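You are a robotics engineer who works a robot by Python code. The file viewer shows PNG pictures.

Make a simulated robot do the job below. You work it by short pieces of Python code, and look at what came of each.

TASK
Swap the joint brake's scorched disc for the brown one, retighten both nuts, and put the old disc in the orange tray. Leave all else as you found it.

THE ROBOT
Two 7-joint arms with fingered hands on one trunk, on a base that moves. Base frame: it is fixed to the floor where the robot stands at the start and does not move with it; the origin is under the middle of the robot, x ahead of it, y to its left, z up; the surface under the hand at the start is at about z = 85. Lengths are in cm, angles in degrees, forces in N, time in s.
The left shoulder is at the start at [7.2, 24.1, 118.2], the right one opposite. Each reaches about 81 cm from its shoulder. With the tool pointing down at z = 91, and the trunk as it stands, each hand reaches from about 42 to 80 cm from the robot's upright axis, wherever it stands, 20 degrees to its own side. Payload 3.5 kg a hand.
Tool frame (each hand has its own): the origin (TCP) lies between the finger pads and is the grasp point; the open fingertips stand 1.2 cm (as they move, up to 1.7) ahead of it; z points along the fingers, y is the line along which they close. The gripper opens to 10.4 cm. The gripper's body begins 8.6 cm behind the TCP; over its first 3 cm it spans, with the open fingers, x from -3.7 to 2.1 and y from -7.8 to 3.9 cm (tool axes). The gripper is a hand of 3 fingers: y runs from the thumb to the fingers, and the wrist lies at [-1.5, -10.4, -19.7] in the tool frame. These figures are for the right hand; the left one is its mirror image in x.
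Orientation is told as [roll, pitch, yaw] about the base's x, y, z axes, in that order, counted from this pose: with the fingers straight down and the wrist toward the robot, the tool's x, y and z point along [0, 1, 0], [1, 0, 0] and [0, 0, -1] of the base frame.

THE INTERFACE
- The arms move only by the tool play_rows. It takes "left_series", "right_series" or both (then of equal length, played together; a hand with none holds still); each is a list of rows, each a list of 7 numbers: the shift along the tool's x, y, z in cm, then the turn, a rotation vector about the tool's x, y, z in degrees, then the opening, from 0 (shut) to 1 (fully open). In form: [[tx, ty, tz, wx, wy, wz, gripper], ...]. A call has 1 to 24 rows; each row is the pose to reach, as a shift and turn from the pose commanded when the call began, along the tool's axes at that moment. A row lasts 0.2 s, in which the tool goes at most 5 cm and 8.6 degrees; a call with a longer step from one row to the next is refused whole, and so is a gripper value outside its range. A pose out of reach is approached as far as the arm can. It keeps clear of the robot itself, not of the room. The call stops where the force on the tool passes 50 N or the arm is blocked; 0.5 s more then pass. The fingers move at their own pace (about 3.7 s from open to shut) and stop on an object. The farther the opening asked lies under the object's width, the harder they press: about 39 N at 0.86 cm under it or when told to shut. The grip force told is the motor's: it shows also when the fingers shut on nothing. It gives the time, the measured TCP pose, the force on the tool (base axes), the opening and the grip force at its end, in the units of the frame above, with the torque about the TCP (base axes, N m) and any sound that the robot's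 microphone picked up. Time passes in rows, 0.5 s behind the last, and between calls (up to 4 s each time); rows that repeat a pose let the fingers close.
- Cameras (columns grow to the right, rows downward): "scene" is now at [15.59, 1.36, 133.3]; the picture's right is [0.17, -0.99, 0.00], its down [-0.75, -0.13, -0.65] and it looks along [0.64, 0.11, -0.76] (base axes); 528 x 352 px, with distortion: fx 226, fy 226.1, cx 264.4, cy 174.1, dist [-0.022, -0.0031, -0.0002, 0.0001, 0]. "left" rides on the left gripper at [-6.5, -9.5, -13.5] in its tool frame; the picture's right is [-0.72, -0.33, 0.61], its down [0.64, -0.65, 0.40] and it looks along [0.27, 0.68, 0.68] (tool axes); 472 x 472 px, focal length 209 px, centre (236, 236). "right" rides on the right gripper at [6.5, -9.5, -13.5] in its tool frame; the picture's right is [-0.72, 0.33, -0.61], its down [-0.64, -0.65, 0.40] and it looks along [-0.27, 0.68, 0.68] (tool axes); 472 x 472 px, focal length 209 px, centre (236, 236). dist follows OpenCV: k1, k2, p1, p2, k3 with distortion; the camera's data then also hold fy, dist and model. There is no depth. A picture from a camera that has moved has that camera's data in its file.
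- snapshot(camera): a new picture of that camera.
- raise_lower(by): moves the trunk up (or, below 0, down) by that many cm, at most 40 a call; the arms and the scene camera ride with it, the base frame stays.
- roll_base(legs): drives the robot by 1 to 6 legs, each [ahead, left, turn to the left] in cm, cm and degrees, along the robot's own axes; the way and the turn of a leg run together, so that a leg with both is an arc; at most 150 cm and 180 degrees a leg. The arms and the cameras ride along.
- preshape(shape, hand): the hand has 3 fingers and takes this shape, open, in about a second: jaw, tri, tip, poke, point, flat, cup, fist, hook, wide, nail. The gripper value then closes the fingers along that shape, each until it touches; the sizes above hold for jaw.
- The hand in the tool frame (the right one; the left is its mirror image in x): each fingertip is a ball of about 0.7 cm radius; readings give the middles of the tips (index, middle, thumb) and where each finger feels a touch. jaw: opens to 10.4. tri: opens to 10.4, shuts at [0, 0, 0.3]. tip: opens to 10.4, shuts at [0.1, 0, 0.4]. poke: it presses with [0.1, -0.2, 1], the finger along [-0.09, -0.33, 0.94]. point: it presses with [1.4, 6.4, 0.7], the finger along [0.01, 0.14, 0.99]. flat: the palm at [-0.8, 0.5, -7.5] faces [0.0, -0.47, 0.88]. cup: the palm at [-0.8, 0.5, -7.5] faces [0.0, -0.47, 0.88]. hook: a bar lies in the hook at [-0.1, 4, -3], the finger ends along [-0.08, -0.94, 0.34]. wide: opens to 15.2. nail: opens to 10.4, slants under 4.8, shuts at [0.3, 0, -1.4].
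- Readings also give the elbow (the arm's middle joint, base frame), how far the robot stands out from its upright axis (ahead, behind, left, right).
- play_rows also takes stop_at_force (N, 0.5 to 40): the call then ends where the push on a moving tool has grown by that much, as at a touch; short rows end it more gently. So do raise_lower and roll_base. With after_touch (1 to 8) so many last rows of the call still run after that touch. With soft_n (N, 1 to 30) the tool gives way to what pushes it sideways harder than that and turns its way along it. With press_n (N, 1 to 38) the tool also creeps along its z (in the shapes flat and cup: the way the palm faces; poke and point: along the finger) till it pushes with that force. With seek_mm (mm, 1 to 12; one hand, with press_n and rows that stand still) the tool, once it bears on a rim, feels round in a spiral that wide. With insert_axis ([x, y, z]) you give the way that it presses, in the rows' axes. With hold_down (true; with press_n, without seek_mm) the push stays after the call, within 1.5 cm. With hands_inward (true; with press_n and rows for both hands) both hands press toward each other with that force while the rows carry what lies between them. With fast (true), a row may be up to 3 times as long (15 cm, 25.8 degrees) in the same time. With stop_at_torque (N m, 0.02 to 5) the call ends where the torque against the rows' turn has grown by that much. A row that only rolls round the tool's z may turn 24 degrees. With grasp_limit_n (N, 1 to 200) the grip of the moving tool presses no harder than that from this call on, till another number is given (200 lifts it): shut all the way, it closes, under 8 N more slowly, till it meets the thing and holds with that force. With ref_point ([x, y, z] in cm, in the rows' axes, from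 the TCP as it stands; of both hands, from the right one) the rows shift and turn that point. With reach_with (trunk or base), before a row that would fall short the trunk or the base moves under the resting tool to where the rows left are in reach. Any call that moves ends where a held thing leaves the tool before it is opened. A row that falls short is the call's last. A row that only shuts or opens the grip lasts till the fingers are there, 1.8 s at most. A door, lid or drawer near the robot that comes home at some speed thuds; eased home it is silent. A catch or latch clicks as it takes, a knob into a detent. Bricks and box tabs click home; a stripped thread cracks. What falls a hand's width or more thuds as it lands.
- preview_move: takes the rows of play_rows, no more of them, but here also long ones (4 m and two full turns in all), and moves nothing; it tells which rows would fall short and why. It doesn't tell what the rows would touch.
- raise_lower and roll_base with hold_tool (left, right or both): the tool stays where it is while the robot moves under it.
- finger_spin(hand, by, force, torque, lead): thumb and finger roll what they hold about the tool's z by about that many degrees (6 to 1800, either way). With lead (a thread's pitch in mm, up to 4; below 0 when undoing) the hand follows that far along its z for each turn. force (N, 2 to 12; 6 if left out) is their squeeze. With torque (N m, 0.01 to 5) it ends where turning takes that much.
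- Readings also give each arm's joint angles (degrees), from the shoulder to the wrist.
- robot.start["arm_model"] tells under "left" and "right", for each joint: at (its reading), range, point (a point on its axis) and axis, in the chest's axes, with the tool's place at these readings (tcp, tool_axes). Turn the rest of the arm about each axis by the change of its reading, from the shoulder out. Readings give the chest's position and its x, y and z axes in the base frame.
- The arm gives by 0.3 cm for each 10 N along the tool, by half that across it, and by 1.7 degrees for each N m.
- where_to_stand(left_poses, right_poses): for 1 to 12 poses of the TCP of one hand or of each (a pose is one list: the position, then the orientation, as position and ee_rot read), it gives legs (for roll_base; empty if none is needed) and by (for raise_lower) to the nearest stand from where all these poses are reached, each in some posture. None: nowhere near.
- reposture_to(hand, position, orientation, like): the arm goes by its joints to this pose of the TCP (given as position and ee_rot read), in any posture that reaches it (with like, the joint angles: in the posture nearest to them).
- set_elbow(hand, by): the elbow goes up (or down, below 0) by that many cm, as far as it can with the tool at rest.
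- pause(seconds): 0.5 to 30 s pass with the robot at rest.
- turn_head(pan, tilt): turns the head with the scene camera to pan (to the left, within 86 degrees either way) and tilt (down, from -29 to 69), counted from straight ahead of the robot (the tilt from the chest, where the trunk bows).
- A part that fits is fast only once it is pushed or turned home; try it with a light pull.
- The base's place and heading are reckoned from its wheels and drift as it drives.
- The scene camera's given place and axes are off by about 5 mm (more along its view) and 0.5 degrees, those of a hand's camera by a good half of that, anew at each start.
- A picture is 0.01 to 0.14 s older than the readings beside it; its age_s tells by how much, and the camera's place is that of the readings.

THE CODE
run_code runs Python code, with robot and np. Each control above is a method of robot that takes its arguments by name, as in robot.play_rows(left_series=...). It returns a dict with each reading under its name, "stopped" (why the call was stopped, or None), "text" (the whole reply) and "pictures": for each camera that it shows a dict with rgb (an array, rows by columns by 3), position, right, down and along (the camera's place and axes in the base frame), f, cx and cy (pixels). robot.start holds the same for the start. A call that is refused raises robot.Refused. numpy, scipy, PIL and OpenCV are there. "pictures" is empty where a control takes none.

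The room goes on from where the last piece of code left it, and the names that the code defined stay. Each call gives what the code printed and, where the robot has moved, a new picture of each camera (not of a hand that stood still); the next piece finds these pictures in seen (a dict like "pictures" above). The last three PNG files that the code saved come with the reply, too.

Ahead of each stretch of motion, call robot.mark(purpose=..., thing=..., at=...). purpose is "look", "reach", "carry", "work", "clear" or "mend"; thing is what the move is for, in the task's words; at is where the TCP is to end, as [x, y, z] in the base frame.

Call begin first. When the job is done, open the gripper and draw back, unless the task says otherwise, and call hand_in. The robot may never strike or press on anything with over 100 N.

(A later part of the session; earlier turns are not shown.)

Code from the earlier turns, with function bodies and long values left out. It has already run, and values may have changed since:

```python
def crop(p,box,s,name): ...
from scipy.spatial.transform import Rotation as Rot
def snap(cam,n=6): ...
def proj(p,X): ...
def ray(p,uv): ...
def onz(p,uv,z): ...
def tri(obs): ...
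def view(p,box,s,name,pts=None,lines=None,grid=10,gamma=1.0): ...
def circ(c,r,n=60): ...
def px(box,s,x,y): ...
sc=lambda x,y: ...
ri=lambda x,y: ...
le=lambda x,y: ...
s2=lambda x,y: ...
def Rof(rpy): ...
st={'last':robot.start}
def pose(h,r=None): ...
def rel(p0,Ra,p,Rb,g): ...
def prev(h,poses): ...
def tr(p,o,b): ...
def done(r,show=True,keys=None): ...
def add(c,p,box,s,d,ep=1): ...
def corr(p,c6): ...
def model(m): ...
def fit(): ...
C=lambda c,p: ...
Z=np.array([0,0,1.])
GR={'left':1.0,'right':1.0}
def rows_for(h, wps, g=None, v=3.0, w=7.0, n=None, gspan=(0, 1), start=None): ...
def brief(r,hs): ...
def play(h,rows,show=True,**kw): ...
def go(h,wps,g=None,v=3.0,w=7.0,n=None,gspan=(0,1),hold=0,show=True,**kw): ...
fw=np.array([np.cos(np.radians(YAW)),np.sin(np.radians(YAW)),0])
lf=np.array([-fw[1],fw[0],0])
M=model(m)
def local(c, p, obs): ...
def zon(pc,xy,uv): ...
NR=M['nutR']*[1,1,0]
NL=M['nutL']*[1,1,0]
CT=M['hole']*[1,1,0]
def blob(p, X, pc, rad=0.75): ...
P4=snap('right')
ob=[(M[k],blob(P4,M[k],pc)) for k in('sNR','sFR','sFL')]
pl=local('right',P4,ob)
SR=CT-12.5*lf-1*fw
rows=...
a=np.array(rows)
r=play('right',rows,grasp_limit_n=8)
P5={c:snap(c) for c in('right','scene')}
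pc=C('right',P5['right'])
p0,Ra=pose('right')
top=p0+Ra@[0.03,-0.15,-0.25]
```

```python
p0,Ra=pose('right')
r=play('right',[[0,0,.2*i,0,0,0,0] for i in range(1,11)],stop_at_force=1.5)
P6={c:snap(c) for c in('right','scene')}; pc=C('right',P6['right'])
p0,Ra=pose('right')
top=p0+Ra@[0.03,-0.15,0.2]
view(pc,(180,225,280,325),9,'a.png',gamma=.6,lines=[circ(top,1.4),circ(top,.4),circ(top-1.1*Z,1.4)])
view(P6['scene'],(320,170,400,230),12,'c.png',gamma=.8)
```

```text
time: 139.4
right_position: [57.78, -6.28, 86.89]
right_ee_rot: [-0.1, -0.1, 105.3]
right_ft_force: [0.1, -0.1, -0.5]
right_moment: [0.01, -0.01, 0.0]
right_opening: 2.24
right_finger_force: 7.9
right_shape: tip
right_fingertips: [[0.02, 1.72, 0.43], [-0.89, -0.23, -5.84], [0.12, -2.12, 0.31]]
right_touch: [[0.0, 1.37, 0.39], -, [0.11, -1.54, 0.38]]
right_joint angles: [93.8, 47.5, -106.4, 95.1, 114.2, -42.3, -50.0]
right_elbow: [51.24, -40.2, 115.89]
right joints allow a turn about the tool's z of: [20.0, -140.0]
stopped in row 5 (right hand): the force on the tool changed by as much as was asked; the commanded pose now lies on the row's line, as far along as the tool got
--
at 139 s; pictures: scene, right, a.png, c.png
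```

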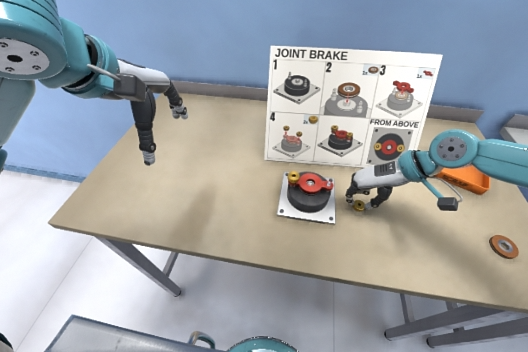

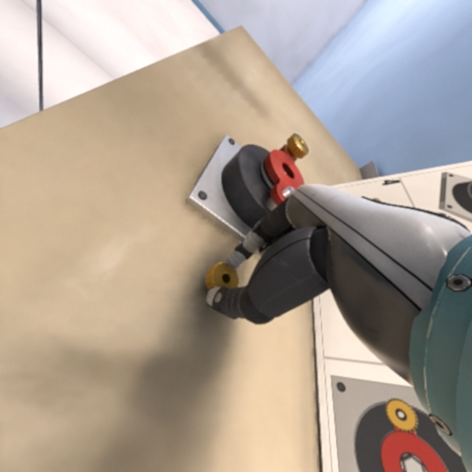

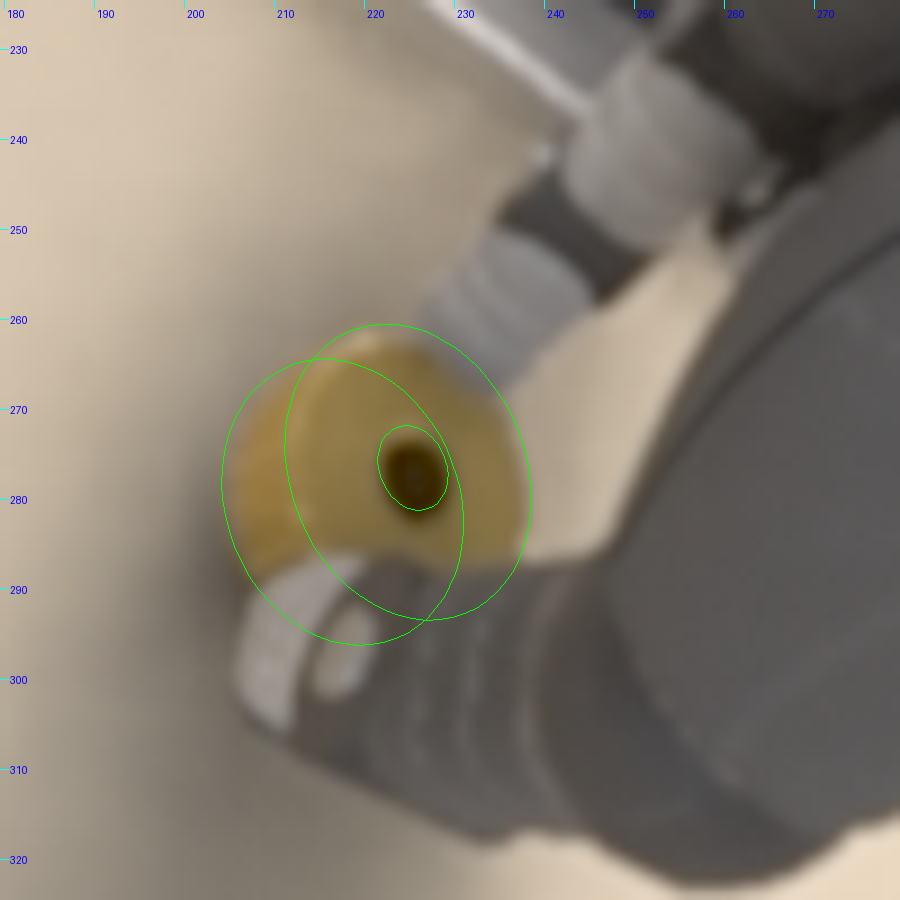

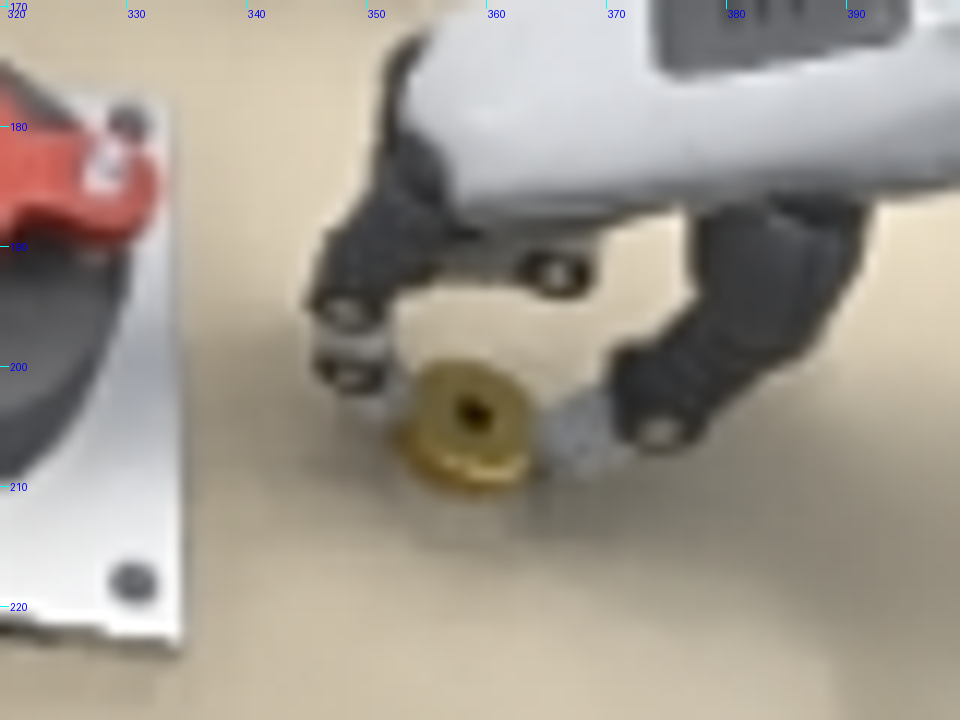

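```python
p0,Ra=pose('right'); print(p0)
for y in (-10,20,50):
    rows=rows_for('right',[(p0+2.5*Z,[0,0,103]),(p0+9*Z+lf,[0,0,80]),(NL+97*Z-4*lf,[0,0,y+20]),(NL+95.3*Z,[0,0,y])],v=1.8,w=7,n=24)
    print(y,robot.preview_move(right_series=rows)['text'])
AM=robot.start['arm_model']
def fk(h,q):
    A=AM[h]; T=np.eye(4); pts=[]
    for i in range(7):
        R_=Rot.from_rotvec(np.radians(q[i]-A['at'][i])*np.array(A['axis'][i])).as_matrix(); p=np.array(A['point'][i])
        pts.append(T[:3,:3]@p+T[:3,3])
        E=np.eye(4); E[:3,:3]=R_; E[:3,3]=p-R_@p; T=T@E
    Cp=np.array(st['last']['chest position']); Ca=np.array(st['last']['chest axes']).T
    return Cp+Ca@(T[:3,:3]@A['tcp']+T[:3,3]), Ca@T[:3,:3]@np.array(A['tool_axes']).T, [Cp+Ca@p for p in pts]
print(fk('right',st['last']['right_joint angles'])[:2])
```

```text
[57.78 -6.28 86.89]
-10 every row is in reach
right fingertips at the last pose, as now bent (base frame): [[54.1, 9.1, 95.0], [52.1, 8.6, 101.3], [50.4, 9.9, 95.1]]
20 every row is in reach
right fingertips at the last pose, as now bent (base frame): [[54.0, 10.0, 95.0], [52.6, 8.5, 101.3], [50.4, 8.8, 95.1]]
50 every row is in reach
right fingertips at the last pose, as now bent (base frame): [[53.5, 10.7, 95.0], [53.0, 8.7, 101.3], [51.0, 7.9, 95.1]]
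(array([57.93657302, -6.36827856, 86.98454362]), array([[-9.65406200e-01, -2.60614654e-01,  2.50224032e-03],
       [-2.60610972e-01,  9.65436329e-01,  5.20774997e-04],
       [-2.43285789e-03, -1.68445288e-04, -9.99939889e-01]]))
at 139 s; pictures: scene
```

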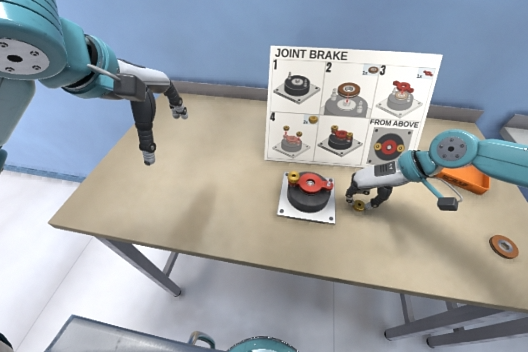

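```python
robot.mark(purpose='clear',thing='right nut',at=list(p0))
r=play('right',[[0,0,0,0,0,0,0.37]],show=False)
Pn=snap('right')
robot.mark(purpose='reach',thing='left nut',at=list(NL+92.6*Z))
p0,Ra=pose('right')
r=go('right',[(p0+2.5*Z,[0,0,103]),(p0+9*Z+lf,[0,0,80]),(NL+97*Z-4*lf,[0,0,10]),(NL+95.0*Z,[0,0,-10])],v=1.8,w=7,n=24)
P7={c:snap(c) for c in('right','scene')}; pc=C('right',P7['right'])
view(pc,(130,210,310,390),6,'a.png',gamma=.7,lines=[circ(M['nutL'],1.4),circ(M['nutL'],.4)],pts=[M[k] for k in M])
view(P7['scene'],(270,150,400,230),9,'c.png',gamma=.8)
```

```text
time: 146.1
right_position: [52.15, 9.59, 94.9]
right_ee_rot: [-0.1, 0.3, -10.2]
right_ft_force: [-0.3, -0.2, 0.7]
right_moment: [0.01, -0.03, 0.03]
right_opening: 3.64
right_finger_force: 0.1
right_shape: tip
right_fingertips: [[0.01, 2.54, 0.43], [-0.93, -0.39, -4.87], [-0.04, -2.59, 0.35]]
right_joint angles: [105.4, 0.5, -105.0, 91.5, 66.6, -95.9, 125.0]
right_elbow: [49.18, -15.96, 121.75]
right joints allow a turn about the tool's z of: [70.0, -190.0]
--
at 146 s; pictures: scene, right, a.png, c.png
```

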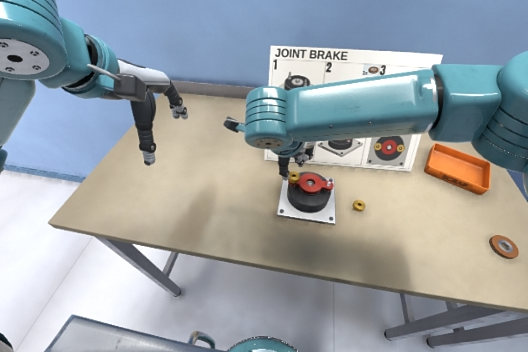

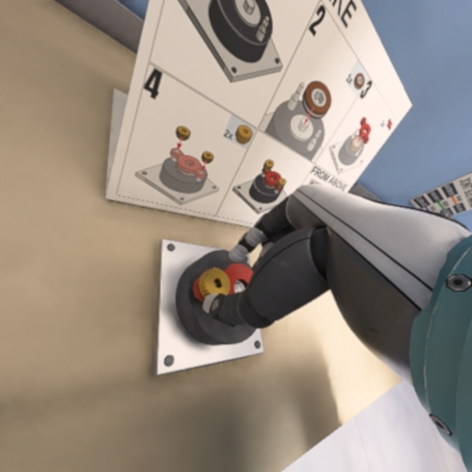

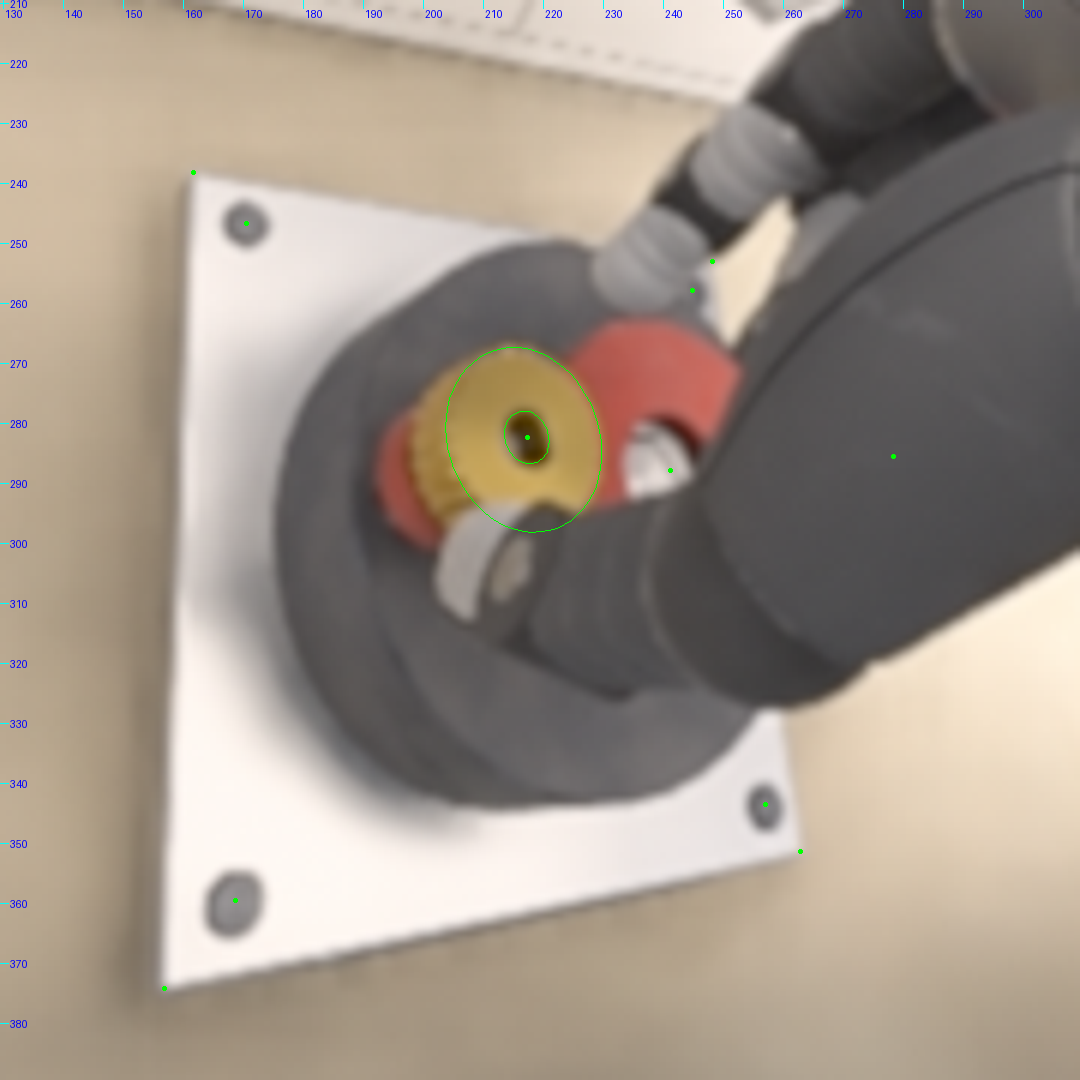

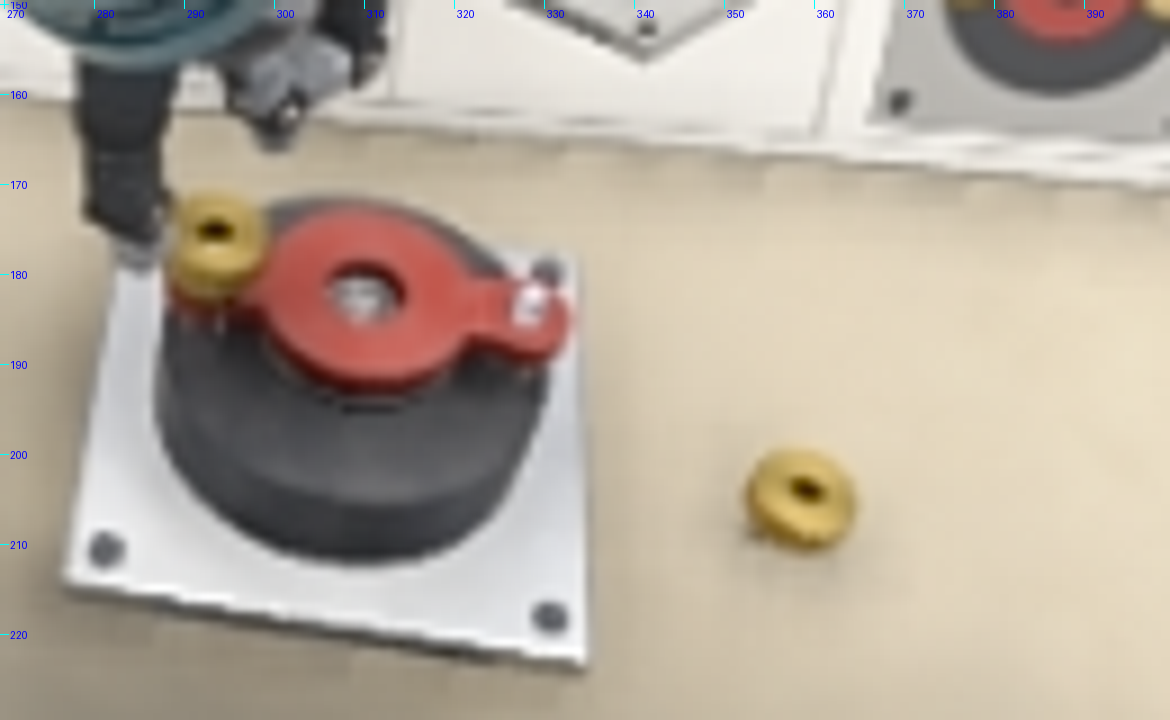

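```python
r=go('right',[(NL+92.62*Z+[.03,0,0],[0,0,-10])],g=0.35,v=0.9,stop_at_force=5)
import re
def cmdpos(h):
    tips=np.array(st['last'][h+'_fingertips']); p0,Ra=pose(h); E=[]
    for k in range(5):
        d=np.ones(3)*.02*k
        t=robot.preview_move(**{h+'_series':[[*map(float,Ra.T@d),0,0,0,GR[h]]]})['text']
        T=np.array(eval(t.split('(base frame): ')[1].split('\n')[0]))
        E.append((T-tips@Ra.T-d)[[0,2]].mean(0))
    return np.mean(E,0)
print(cmdpos('right').round(2),NL)
```

```text
time: 147.4
right_position: [52.44, 9.41, 92.67]
right_ee_rot: [0.4, -0.1, -10.0]
right_ft_force: [0.1, 0.3, 0.9]
right_moment: [0.01, 0.04, 0.04]
right_opening: 3.52
right_finger_force: 0.0
right_shape: tip
right_fingertips: [[-0.04, 2.48, 0.43], [-0.93, -0.39, -4.87], [-0.02, -2.56, 0.27]]
right_joint angles: [103.9, 0.2, -107.9, 91.5, 64.8, -93.4, 126.8]
right_elbow: [49.34, -15.8, 120.68]
right joints allow a turn about the tool's z of: [70.0, -90.0]
--
[52.43  9.52 92.79] [52.25226054  9.44216111  0.        ]
at 147 s; pictures: scene, right
```

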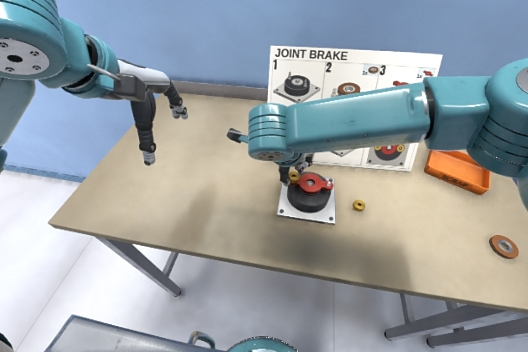

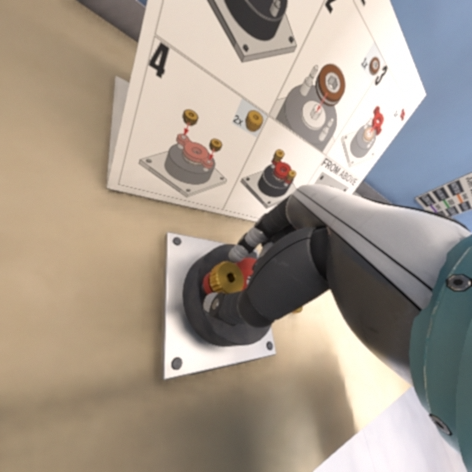

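```python
robot.mark(purpose='work',thing='left nut (undo)',at=list(NL+93.4*Z))
p0,Ra=pose('right')
r=play('right',[[*map(float,Ra.T@np.array([-.16,-.06,-.14])),0,0,0,0.31]])
r=done(robot.finger_spin(hand='right',by=-1800,lead=-1.25),False); brief(r,['right']); print(r['stopped'])
P4=snap('right'); pc=C('right',P4)
view(pc,(150,200,310,350),6,'a.png',gamma=.7,lines=[circ(M['nutL'],1.4),circ(M['nutL'],.4)])
```

```text
time: 148.1
right_position: [52.26, 9.51, 92.64]
right_ee_rot: [0.4, -0.1, -10.0]
right_ft_force: [-0.3, -0.5, 0.3]
right_moment: [0.0, 0.06, 0.02]
right_opening: 3.15
right_finger_force: 0.1
right_shape: tip
right_fingertips: [[0.02, 2.31, 0.45], [-0.93, -0.39, -4.87], [-0.01, -2.39, 0.22]]
right_joint angles: [103.7, 0.0, -108.0, 91.6, 64.7, -93.5, 127.1]
right_elbow: [49.38, -15.71, 120.61]
right joints allow a turn about the tool's z of: [80.0, -90.0]
--
time: 211.7
right_position: [52.23, 9.47, 92.76]
right_ee_rot: [0.0, -0.8, 60.1]
right_ft_force: [0.9, 0.5, 0.0]
right_mean force: [0.19, 0.06, -0.33]
right_moment: [0.01, -0.02, 0.0]
right_opening: 3.25
right_finger_force: 0.0
right_shape: tip
right_fingertips: [[0.05, 2.39, 0.43], [-0.89, -0.36, -5.01], [-0.09, -2.48, 0.28]]
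right_joint angles: [96.6, 24.2, -100.0, 106.2, 53.8, -56.1, 57.9]
right_elbow: [52.79, -27.8, 117.14]
fingers rolled: -610.0
strokes: 7
--
None
at 212 s; pictures: scene, right, a.png
```

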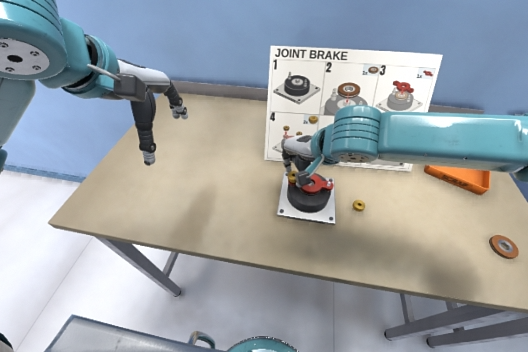

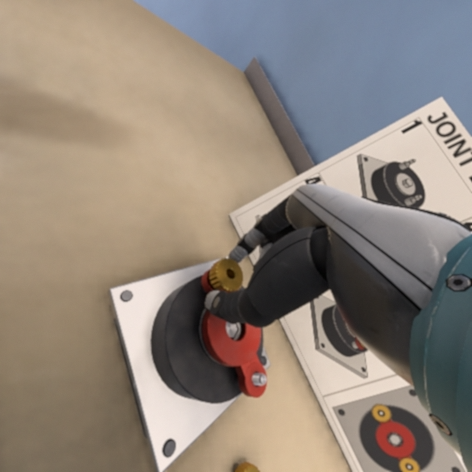

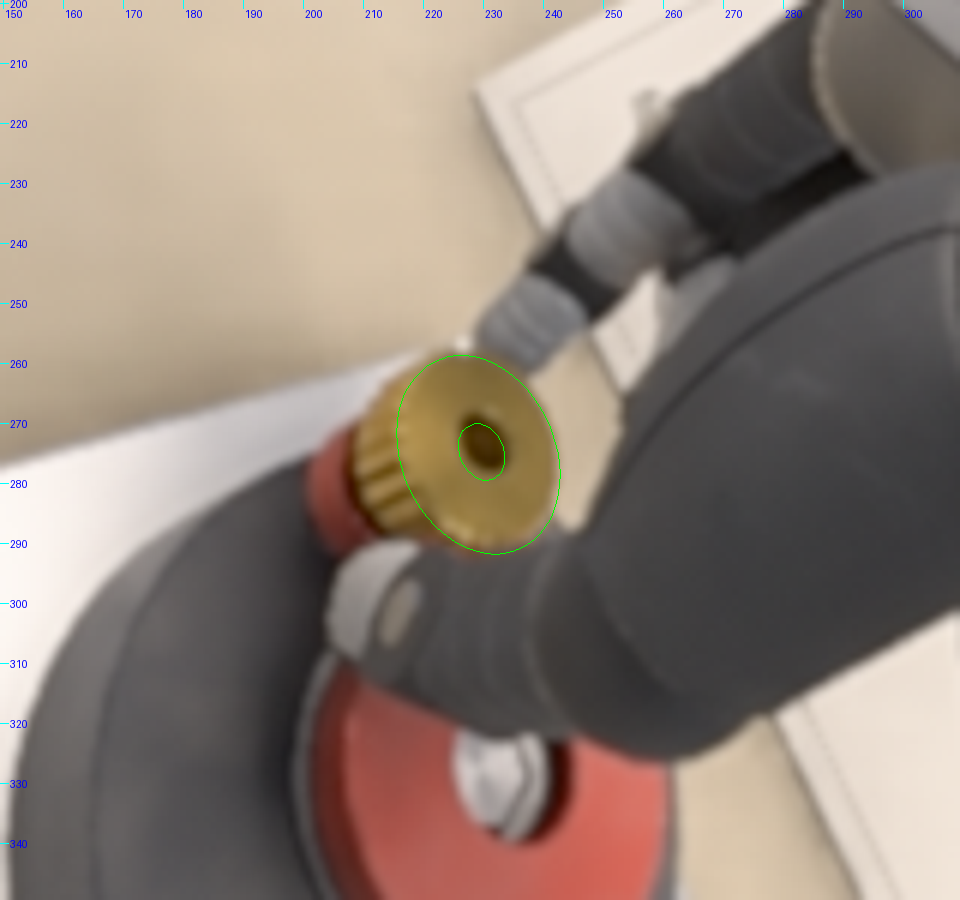

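```python
def loc(c,p,ks):
    pc=C(c,p); ob=[(M[k],blob(p,M[k],pc)) for k in ks]
    print([(o[1]-proj(pc,o[0])[0]).round(2) for o in ob]); return local(c,p,ob)
pl=loc('right',P4,['sNL','sNR'])
print(zon(pl,NL,px((150,200),6,484,443)))
print(cmdpos('right').round(2))
for a in (-60,-120,-160,60,120):
    print(a,robot.preview_move(right_series=[[0,0,0,0,0,a*k/10,.31] for k in range(1,11)])['text'].split('\n')[0])
```

```text
[array([-1.29, -0.96]), array([-1.65, -0.82])]
local [ 0.08  0.06  0.02 -0.02  0.04 -0.08] 1.5
(np.float64(93.11), array([-0. , -0.1]))
[52.17  9.37 92.83]
-60 every row is in reach
-120 every row is in reach
-160 right hand would fall short: row 9, 10 (row 9: the arm is stretched; short by 0.2 cm and 12.0 degrees; the last pose is in reach with the trunk moved by -5.0 cm; with reach_with the robot looks for a place from which the rows are in reach)
60 every row is in reach
120 every row is in reach
at 212 s; pictures: scene
```

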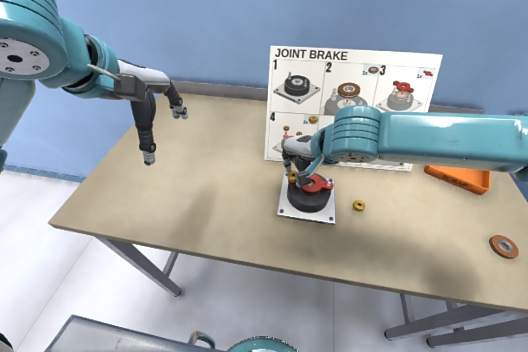

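```python
tot=-610
for i in range(3):
    r=done(robot.finger_spin(hand='right',by=-1440,lead=-1.25),False); brief(r,['right']); tot+=r['fingers rolled']
    if r['stopped']: break
print(tot)
P4=snap('right'); pc=C('right',P4)
view(pc,(150,200,310,350),6,'a.png',gamma=.7,lines=[circ(M['nutL']+.9*Z,1.4),circ(M['nutL']+.9*Z,.4)])
```

```text
time: 273.0
right_position: [52.05, 9.44, 93.17]
right_ee_rot: [-0.7, -0.4, 170.3]
right_ft_force: [-0.3, 0.5, 0.2]
right_mean force: [-0.05, -0.08, -0.43]
right_moment: [0.02, 0.02, 0.02]
right_opening: 3.67
right_finger_force: 0.1
right_shape: tip
right_fingertips: [[-0.05, 2.61, 0.41], [-0.78, -0.4, -4.85], [0.02, -2.71, 0.29]]
right_joint angles: [85.9, -1.5, -74.0, 42.4, 106.5, -100.0, -101.7]
right_elbow: [48.41, -15.14, 113.0]
fingers rolled: -830.0
strokes: 6
--
time: 289.3
right_position: [52.26, 9.59, 93.57]
right_ee_rot: [-0.6, -0.6, 170.3]
right_ft_force: [-0.2, -0.2, -1.0]
right_moment: [0.01, 0.01, -0.01]
right_opening: 2.55
right_finger_force: 9.7
right_shape: tip
right_fingertips: [[0.01, 1.84, 0.39], [-0.85, -0.22, -5.81], [0.14, -2.1, 0.17]]
right_touch: [[0.07, 1.31, 0.46], -, [0.03, -1.5, 0.17]]
right_joint angles: [87.1, -2.0, -75.5, 41.2, 108.4, -100.0, -102.0]
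right_elbow: [48.15, -14.97, 113.54]
fingers rolled: -180.0
strokes: 2
stopped: it has come off its thread and is still held
--
-1620.0
at 289 s; pictures: scene, right, a.png
```

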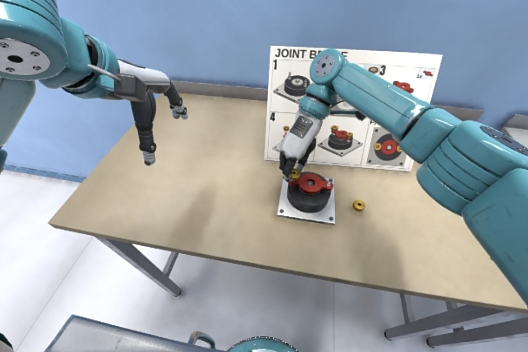

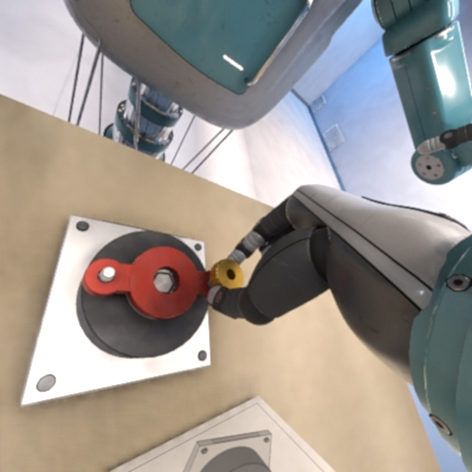

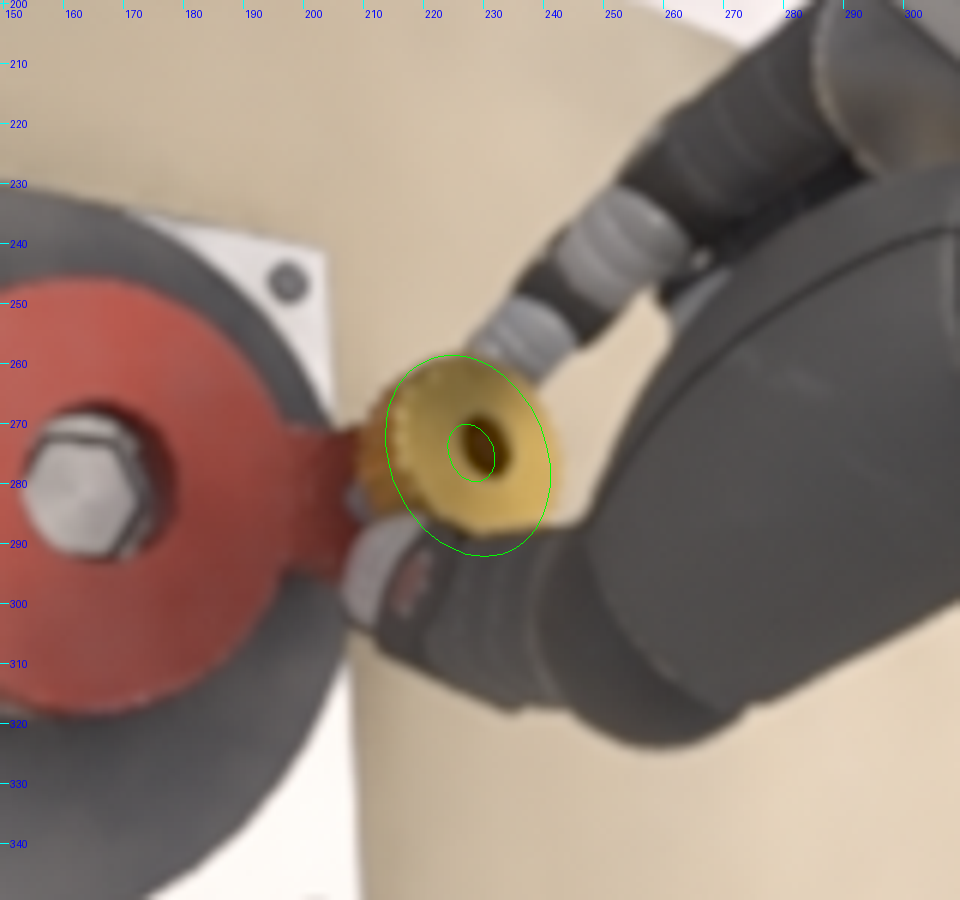

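```python
Phex=P4
SL=CT-13*lf-7.5*fw
robot.mark(purpose='carry',thing='left nut (to the bench)',at=list(SL+86.4*Z))
GR['right']=0.0
p0,Ra=pose('right')
r=go('right',[(p0+1.5*Z,[-.3,-.3,170.3])],n=5,grasp_limit_n=10,show=False)
Pa=snap('right',3)
print(r['stopped'],r['right_touch'] if 'right_touch' in r else None, r['right_ft_force'])
p0,Ra=pose('right')
r=go('right',[(p0+1.5*Z-1*lf,[0,0,162]),(SL+6*lf+2*fw+95*Z,[0,0,110]),(SL+.5*lf+90.5*Z,[0,0,80]),(SL+87.4*Z,[0,0,70])],v=1.8,w=7,n=22)
P5={c:snap(c) for c in('right','scene')}; pc=C('right',P5['right'])
p0,Ra=pose('right')
top=p0+Ra@[0.03,-0.15,-0.25]
view(Pa,(180,225,280,325),9,'b.png',gamma=.6)
view(pc,(180,225,280,325),9,'a.png',gamma=.6,lines=[circ(top,1.4),circ(top,.4),circ(top-1.1*Z,1.4)])
```

```text
None [[0.01, 1.45, 0.41], None, [-0.04, -1.44, 0.27]] [-0.5, 0.3, -1.3]
time: 295.6
right_position: [52.06, -9.22, 87.53]
right_ee_rot: [0.0, -0.1, 69.9]
right_ft_force: [0.6, -0.3, -0.7]
right_moment: [0.01, 0.02, 0.04]
right_opening: 2.44
right_finger_force: 10.3
right_shape: tip
right_fingertips: [[0.0, 1.88, 0.41], [-0.85, -0.22, -5.81], [-0.08, -2.07, 0.22]]
right_touch: [[0.06, 1.4, 0.4], -, [-0.07, -1.58, 0.23]]
right_joint angles: [71.1, 61.2, -83.3, 126.8, 54.3, -49.5, 25.3]
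right_elbow: [46.48, -47.02, 111.15]
right joints allow a turn about the tool's z of: [130.0, -200.0]
--
at 296 s; pictures: scene, right, b.png, a.png
```

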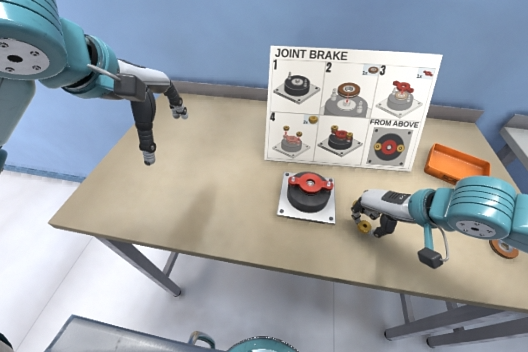

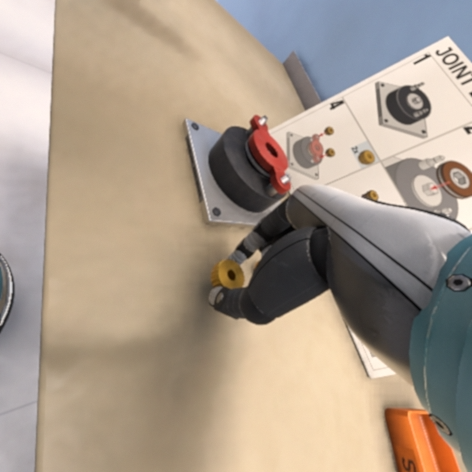

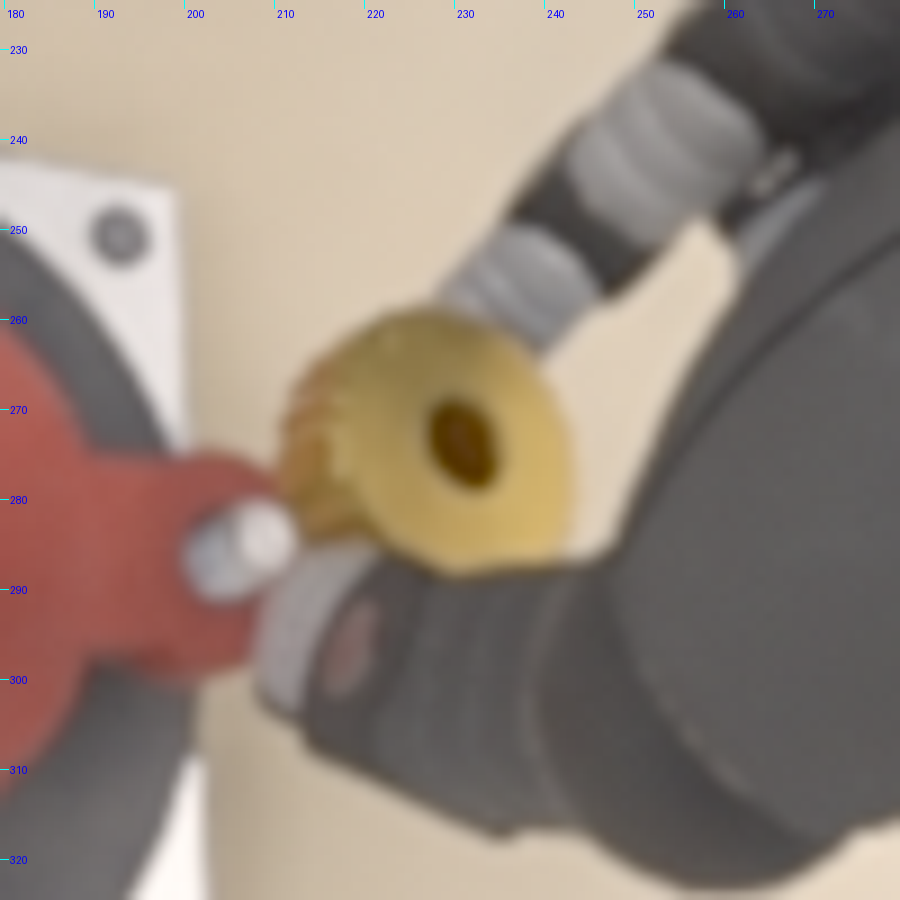

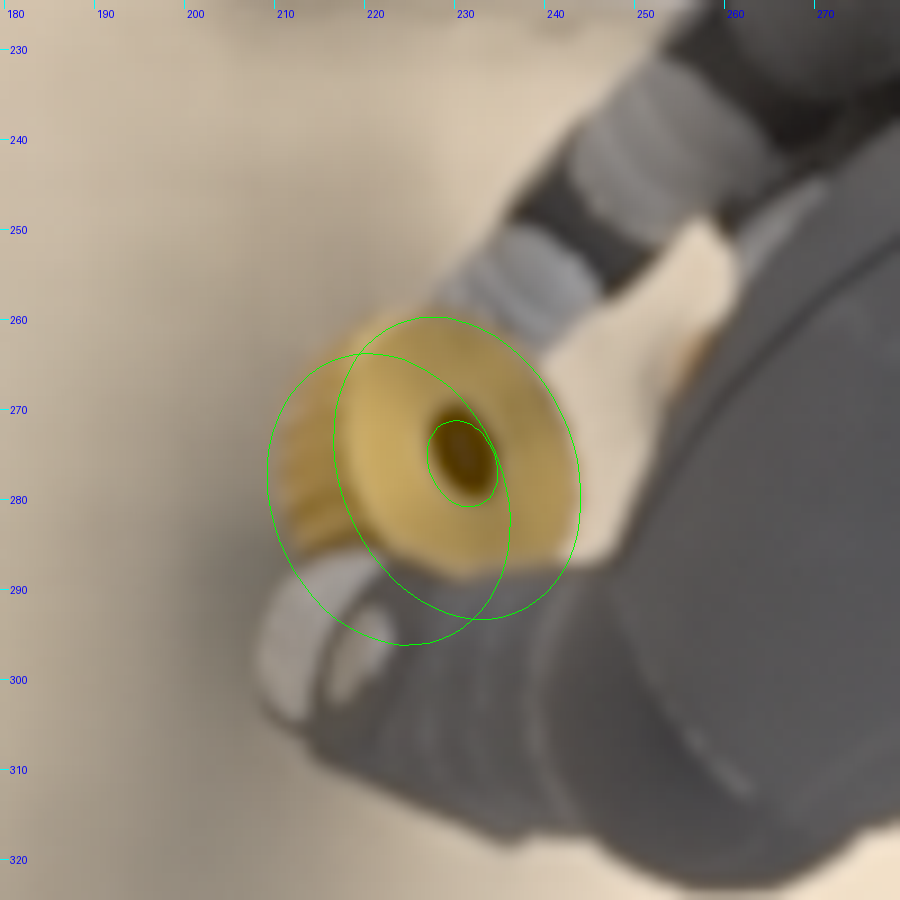

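```python
r=play('right',[[0,0,.2*i,0,0,0,0] for i in range(1,9)],stop_at_force=1.5)
p0,Ra=pose('right'); PSL=p0.copy()
WR=CT-22*lf-3*fw+96*Z
robot.mark(purpose='clear',thing='left nut',at=list(WR))
r=play('right',[[0,0,0,0,0,0,0.37]],show=False)
Pn2=snap('right')
r=go('right',[(p0+2.8*Z,[0,0,70]),(WR,[0,0,60])],v=1.8,g=0.7,gspan=(.3,1),show=False)
r=done(robot.preshape(shape='tri',hand='right'),False); GR['right']=1.0; brief(r,['right'])
P8={c:snap(c) for c in('right','scene')}
view(P8['scene'],(270,150,400,250),9,'c.png',gamma=.8)
```

```text
time: 297.8
right_position: [51.97, -9.16, 86.13]
right_ee_rot: [0.0, -0.1, 69.9]
right_ft_force: [0.0, -0.4, 0.8]
right_moment: [-0.03, 0.0, 0.02]
right_opening: 2.42
right_finger_force: 9.9
right_shape: tip
right_fingertips: [[0.0, 1.88, 0.41], [-0.85, -0.22, -5.81], [0.01, -2.08, 0.23]]
right_touch: [[-0.12, 1.47, 0.48], -, [0.01, -1.5, 0.19]]
right_joint angles: [69.3, 60.5, -83.8, 125.5, 52.2, -48.3, 25.5]
right_elbow: [46.35, -46.67, 110.16]
right joints allow a turn about the tool's z of: [130.0, -200.0]
stopped in row 8 (right hand): the force on the tool changed by as much as was asked; the commanded pose now lies on the row's line, as far along as the tool got
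--
time: 303.0
right_position: [59.68, -15.88, 96.15]
right_ee_rot: [0.0, 0.1, 60.3]
right_ft_force: [-0.3, 1.0, -0.3]
right_moment: [0.01, -0.02, -0.01]
right_opening: 9.57
right_finger_force: 0.1
right_shape: tri
right_fingertips: [[0.91, 5.68, 0.32], [-0.94, 5.23, 0.49], [-0.05, -6.04, 0.23]]
right_joint angles: [79.4, 71.9, -74.1, 121.1, 76.0, -55.2, 13.6]
right_elbow: [44.27, -51.16, 115.72]
--
at 304 s; pictures: scene, right, c.png
```

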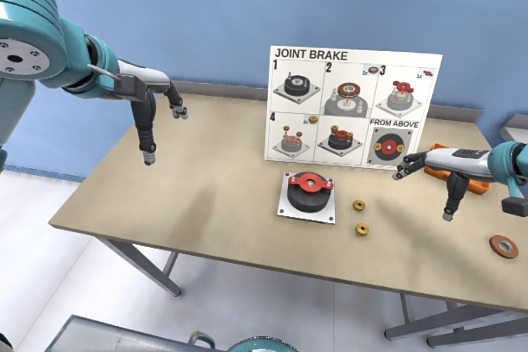

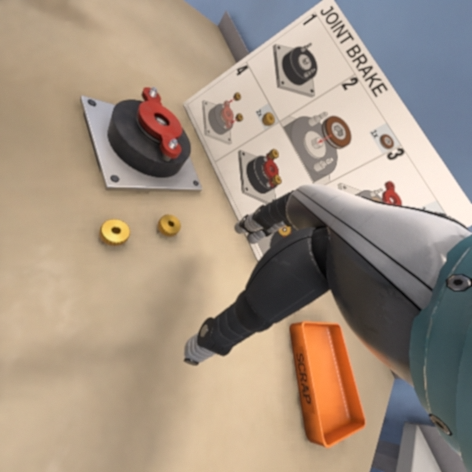

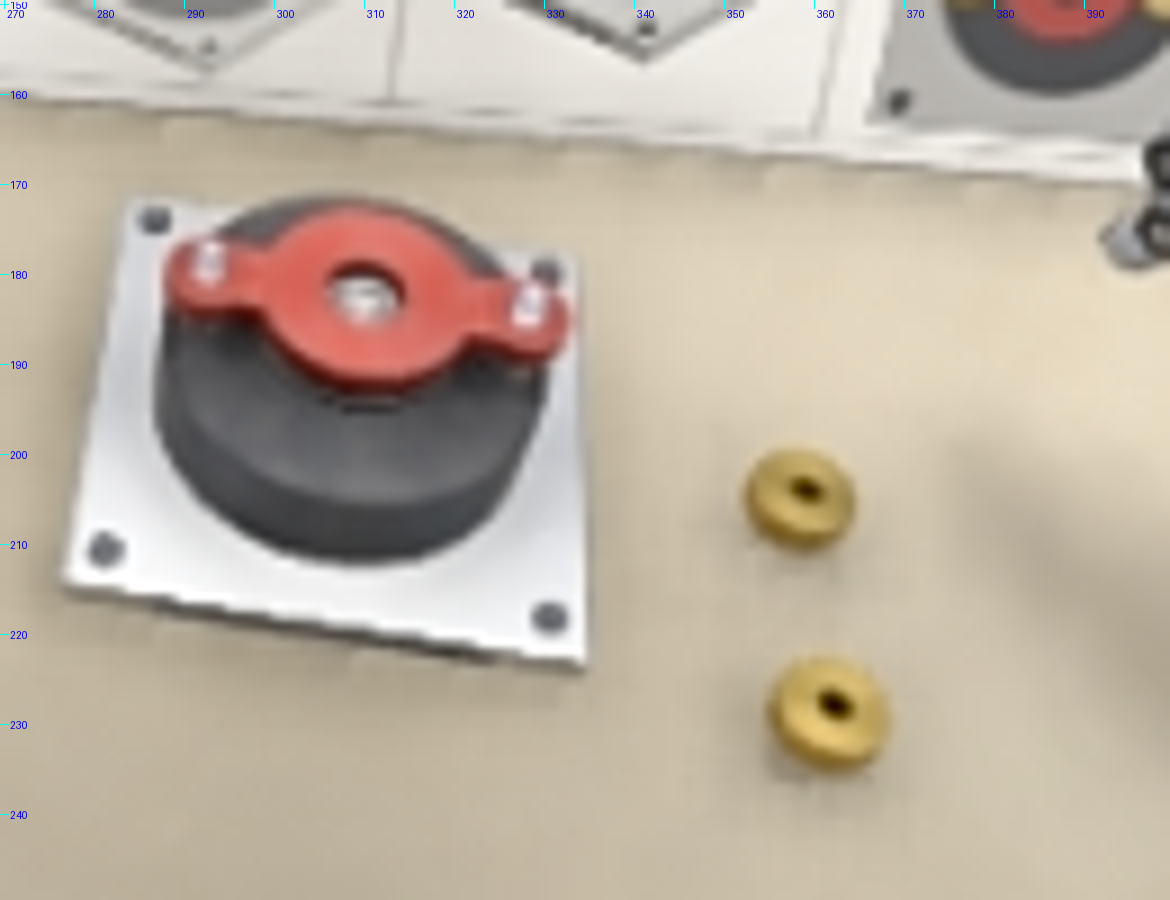

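```python
pl5=loc('right',P5['right'],['sNL','sNR'])
H=M['hole']
L=[circ(H,2.8),circ(H-.8*Z,2.8),circ(H-1.6*Z,2.8)]
view(pl5,(225,100,305,205),11,'a.png',gamma=.6,lines=L)
view(pl5,(225,100,305,205),11,'c.png',gamma=.6)
pl8=loc('right',P8['right'],['sNL','sNR','sFR'])
view(pl8,(75,80,210,255),7,'b.png',gamma=.7)
```

```text
[array([-0.91,  0.14]), array([-1.12,  0.43])]
local [ 0.08 -0.04  0.02  0.01  0.07 -0.  ] 1.2
[array([-1.11, -0.34]), array([-1.11,  0.02]), array([-0.65, -0.03])]
local [ 0.05 -0.02  0.05 -0.02  0.08  0.01] 1.0
at 304 s; pictures: a.png, c.png, b.png
```

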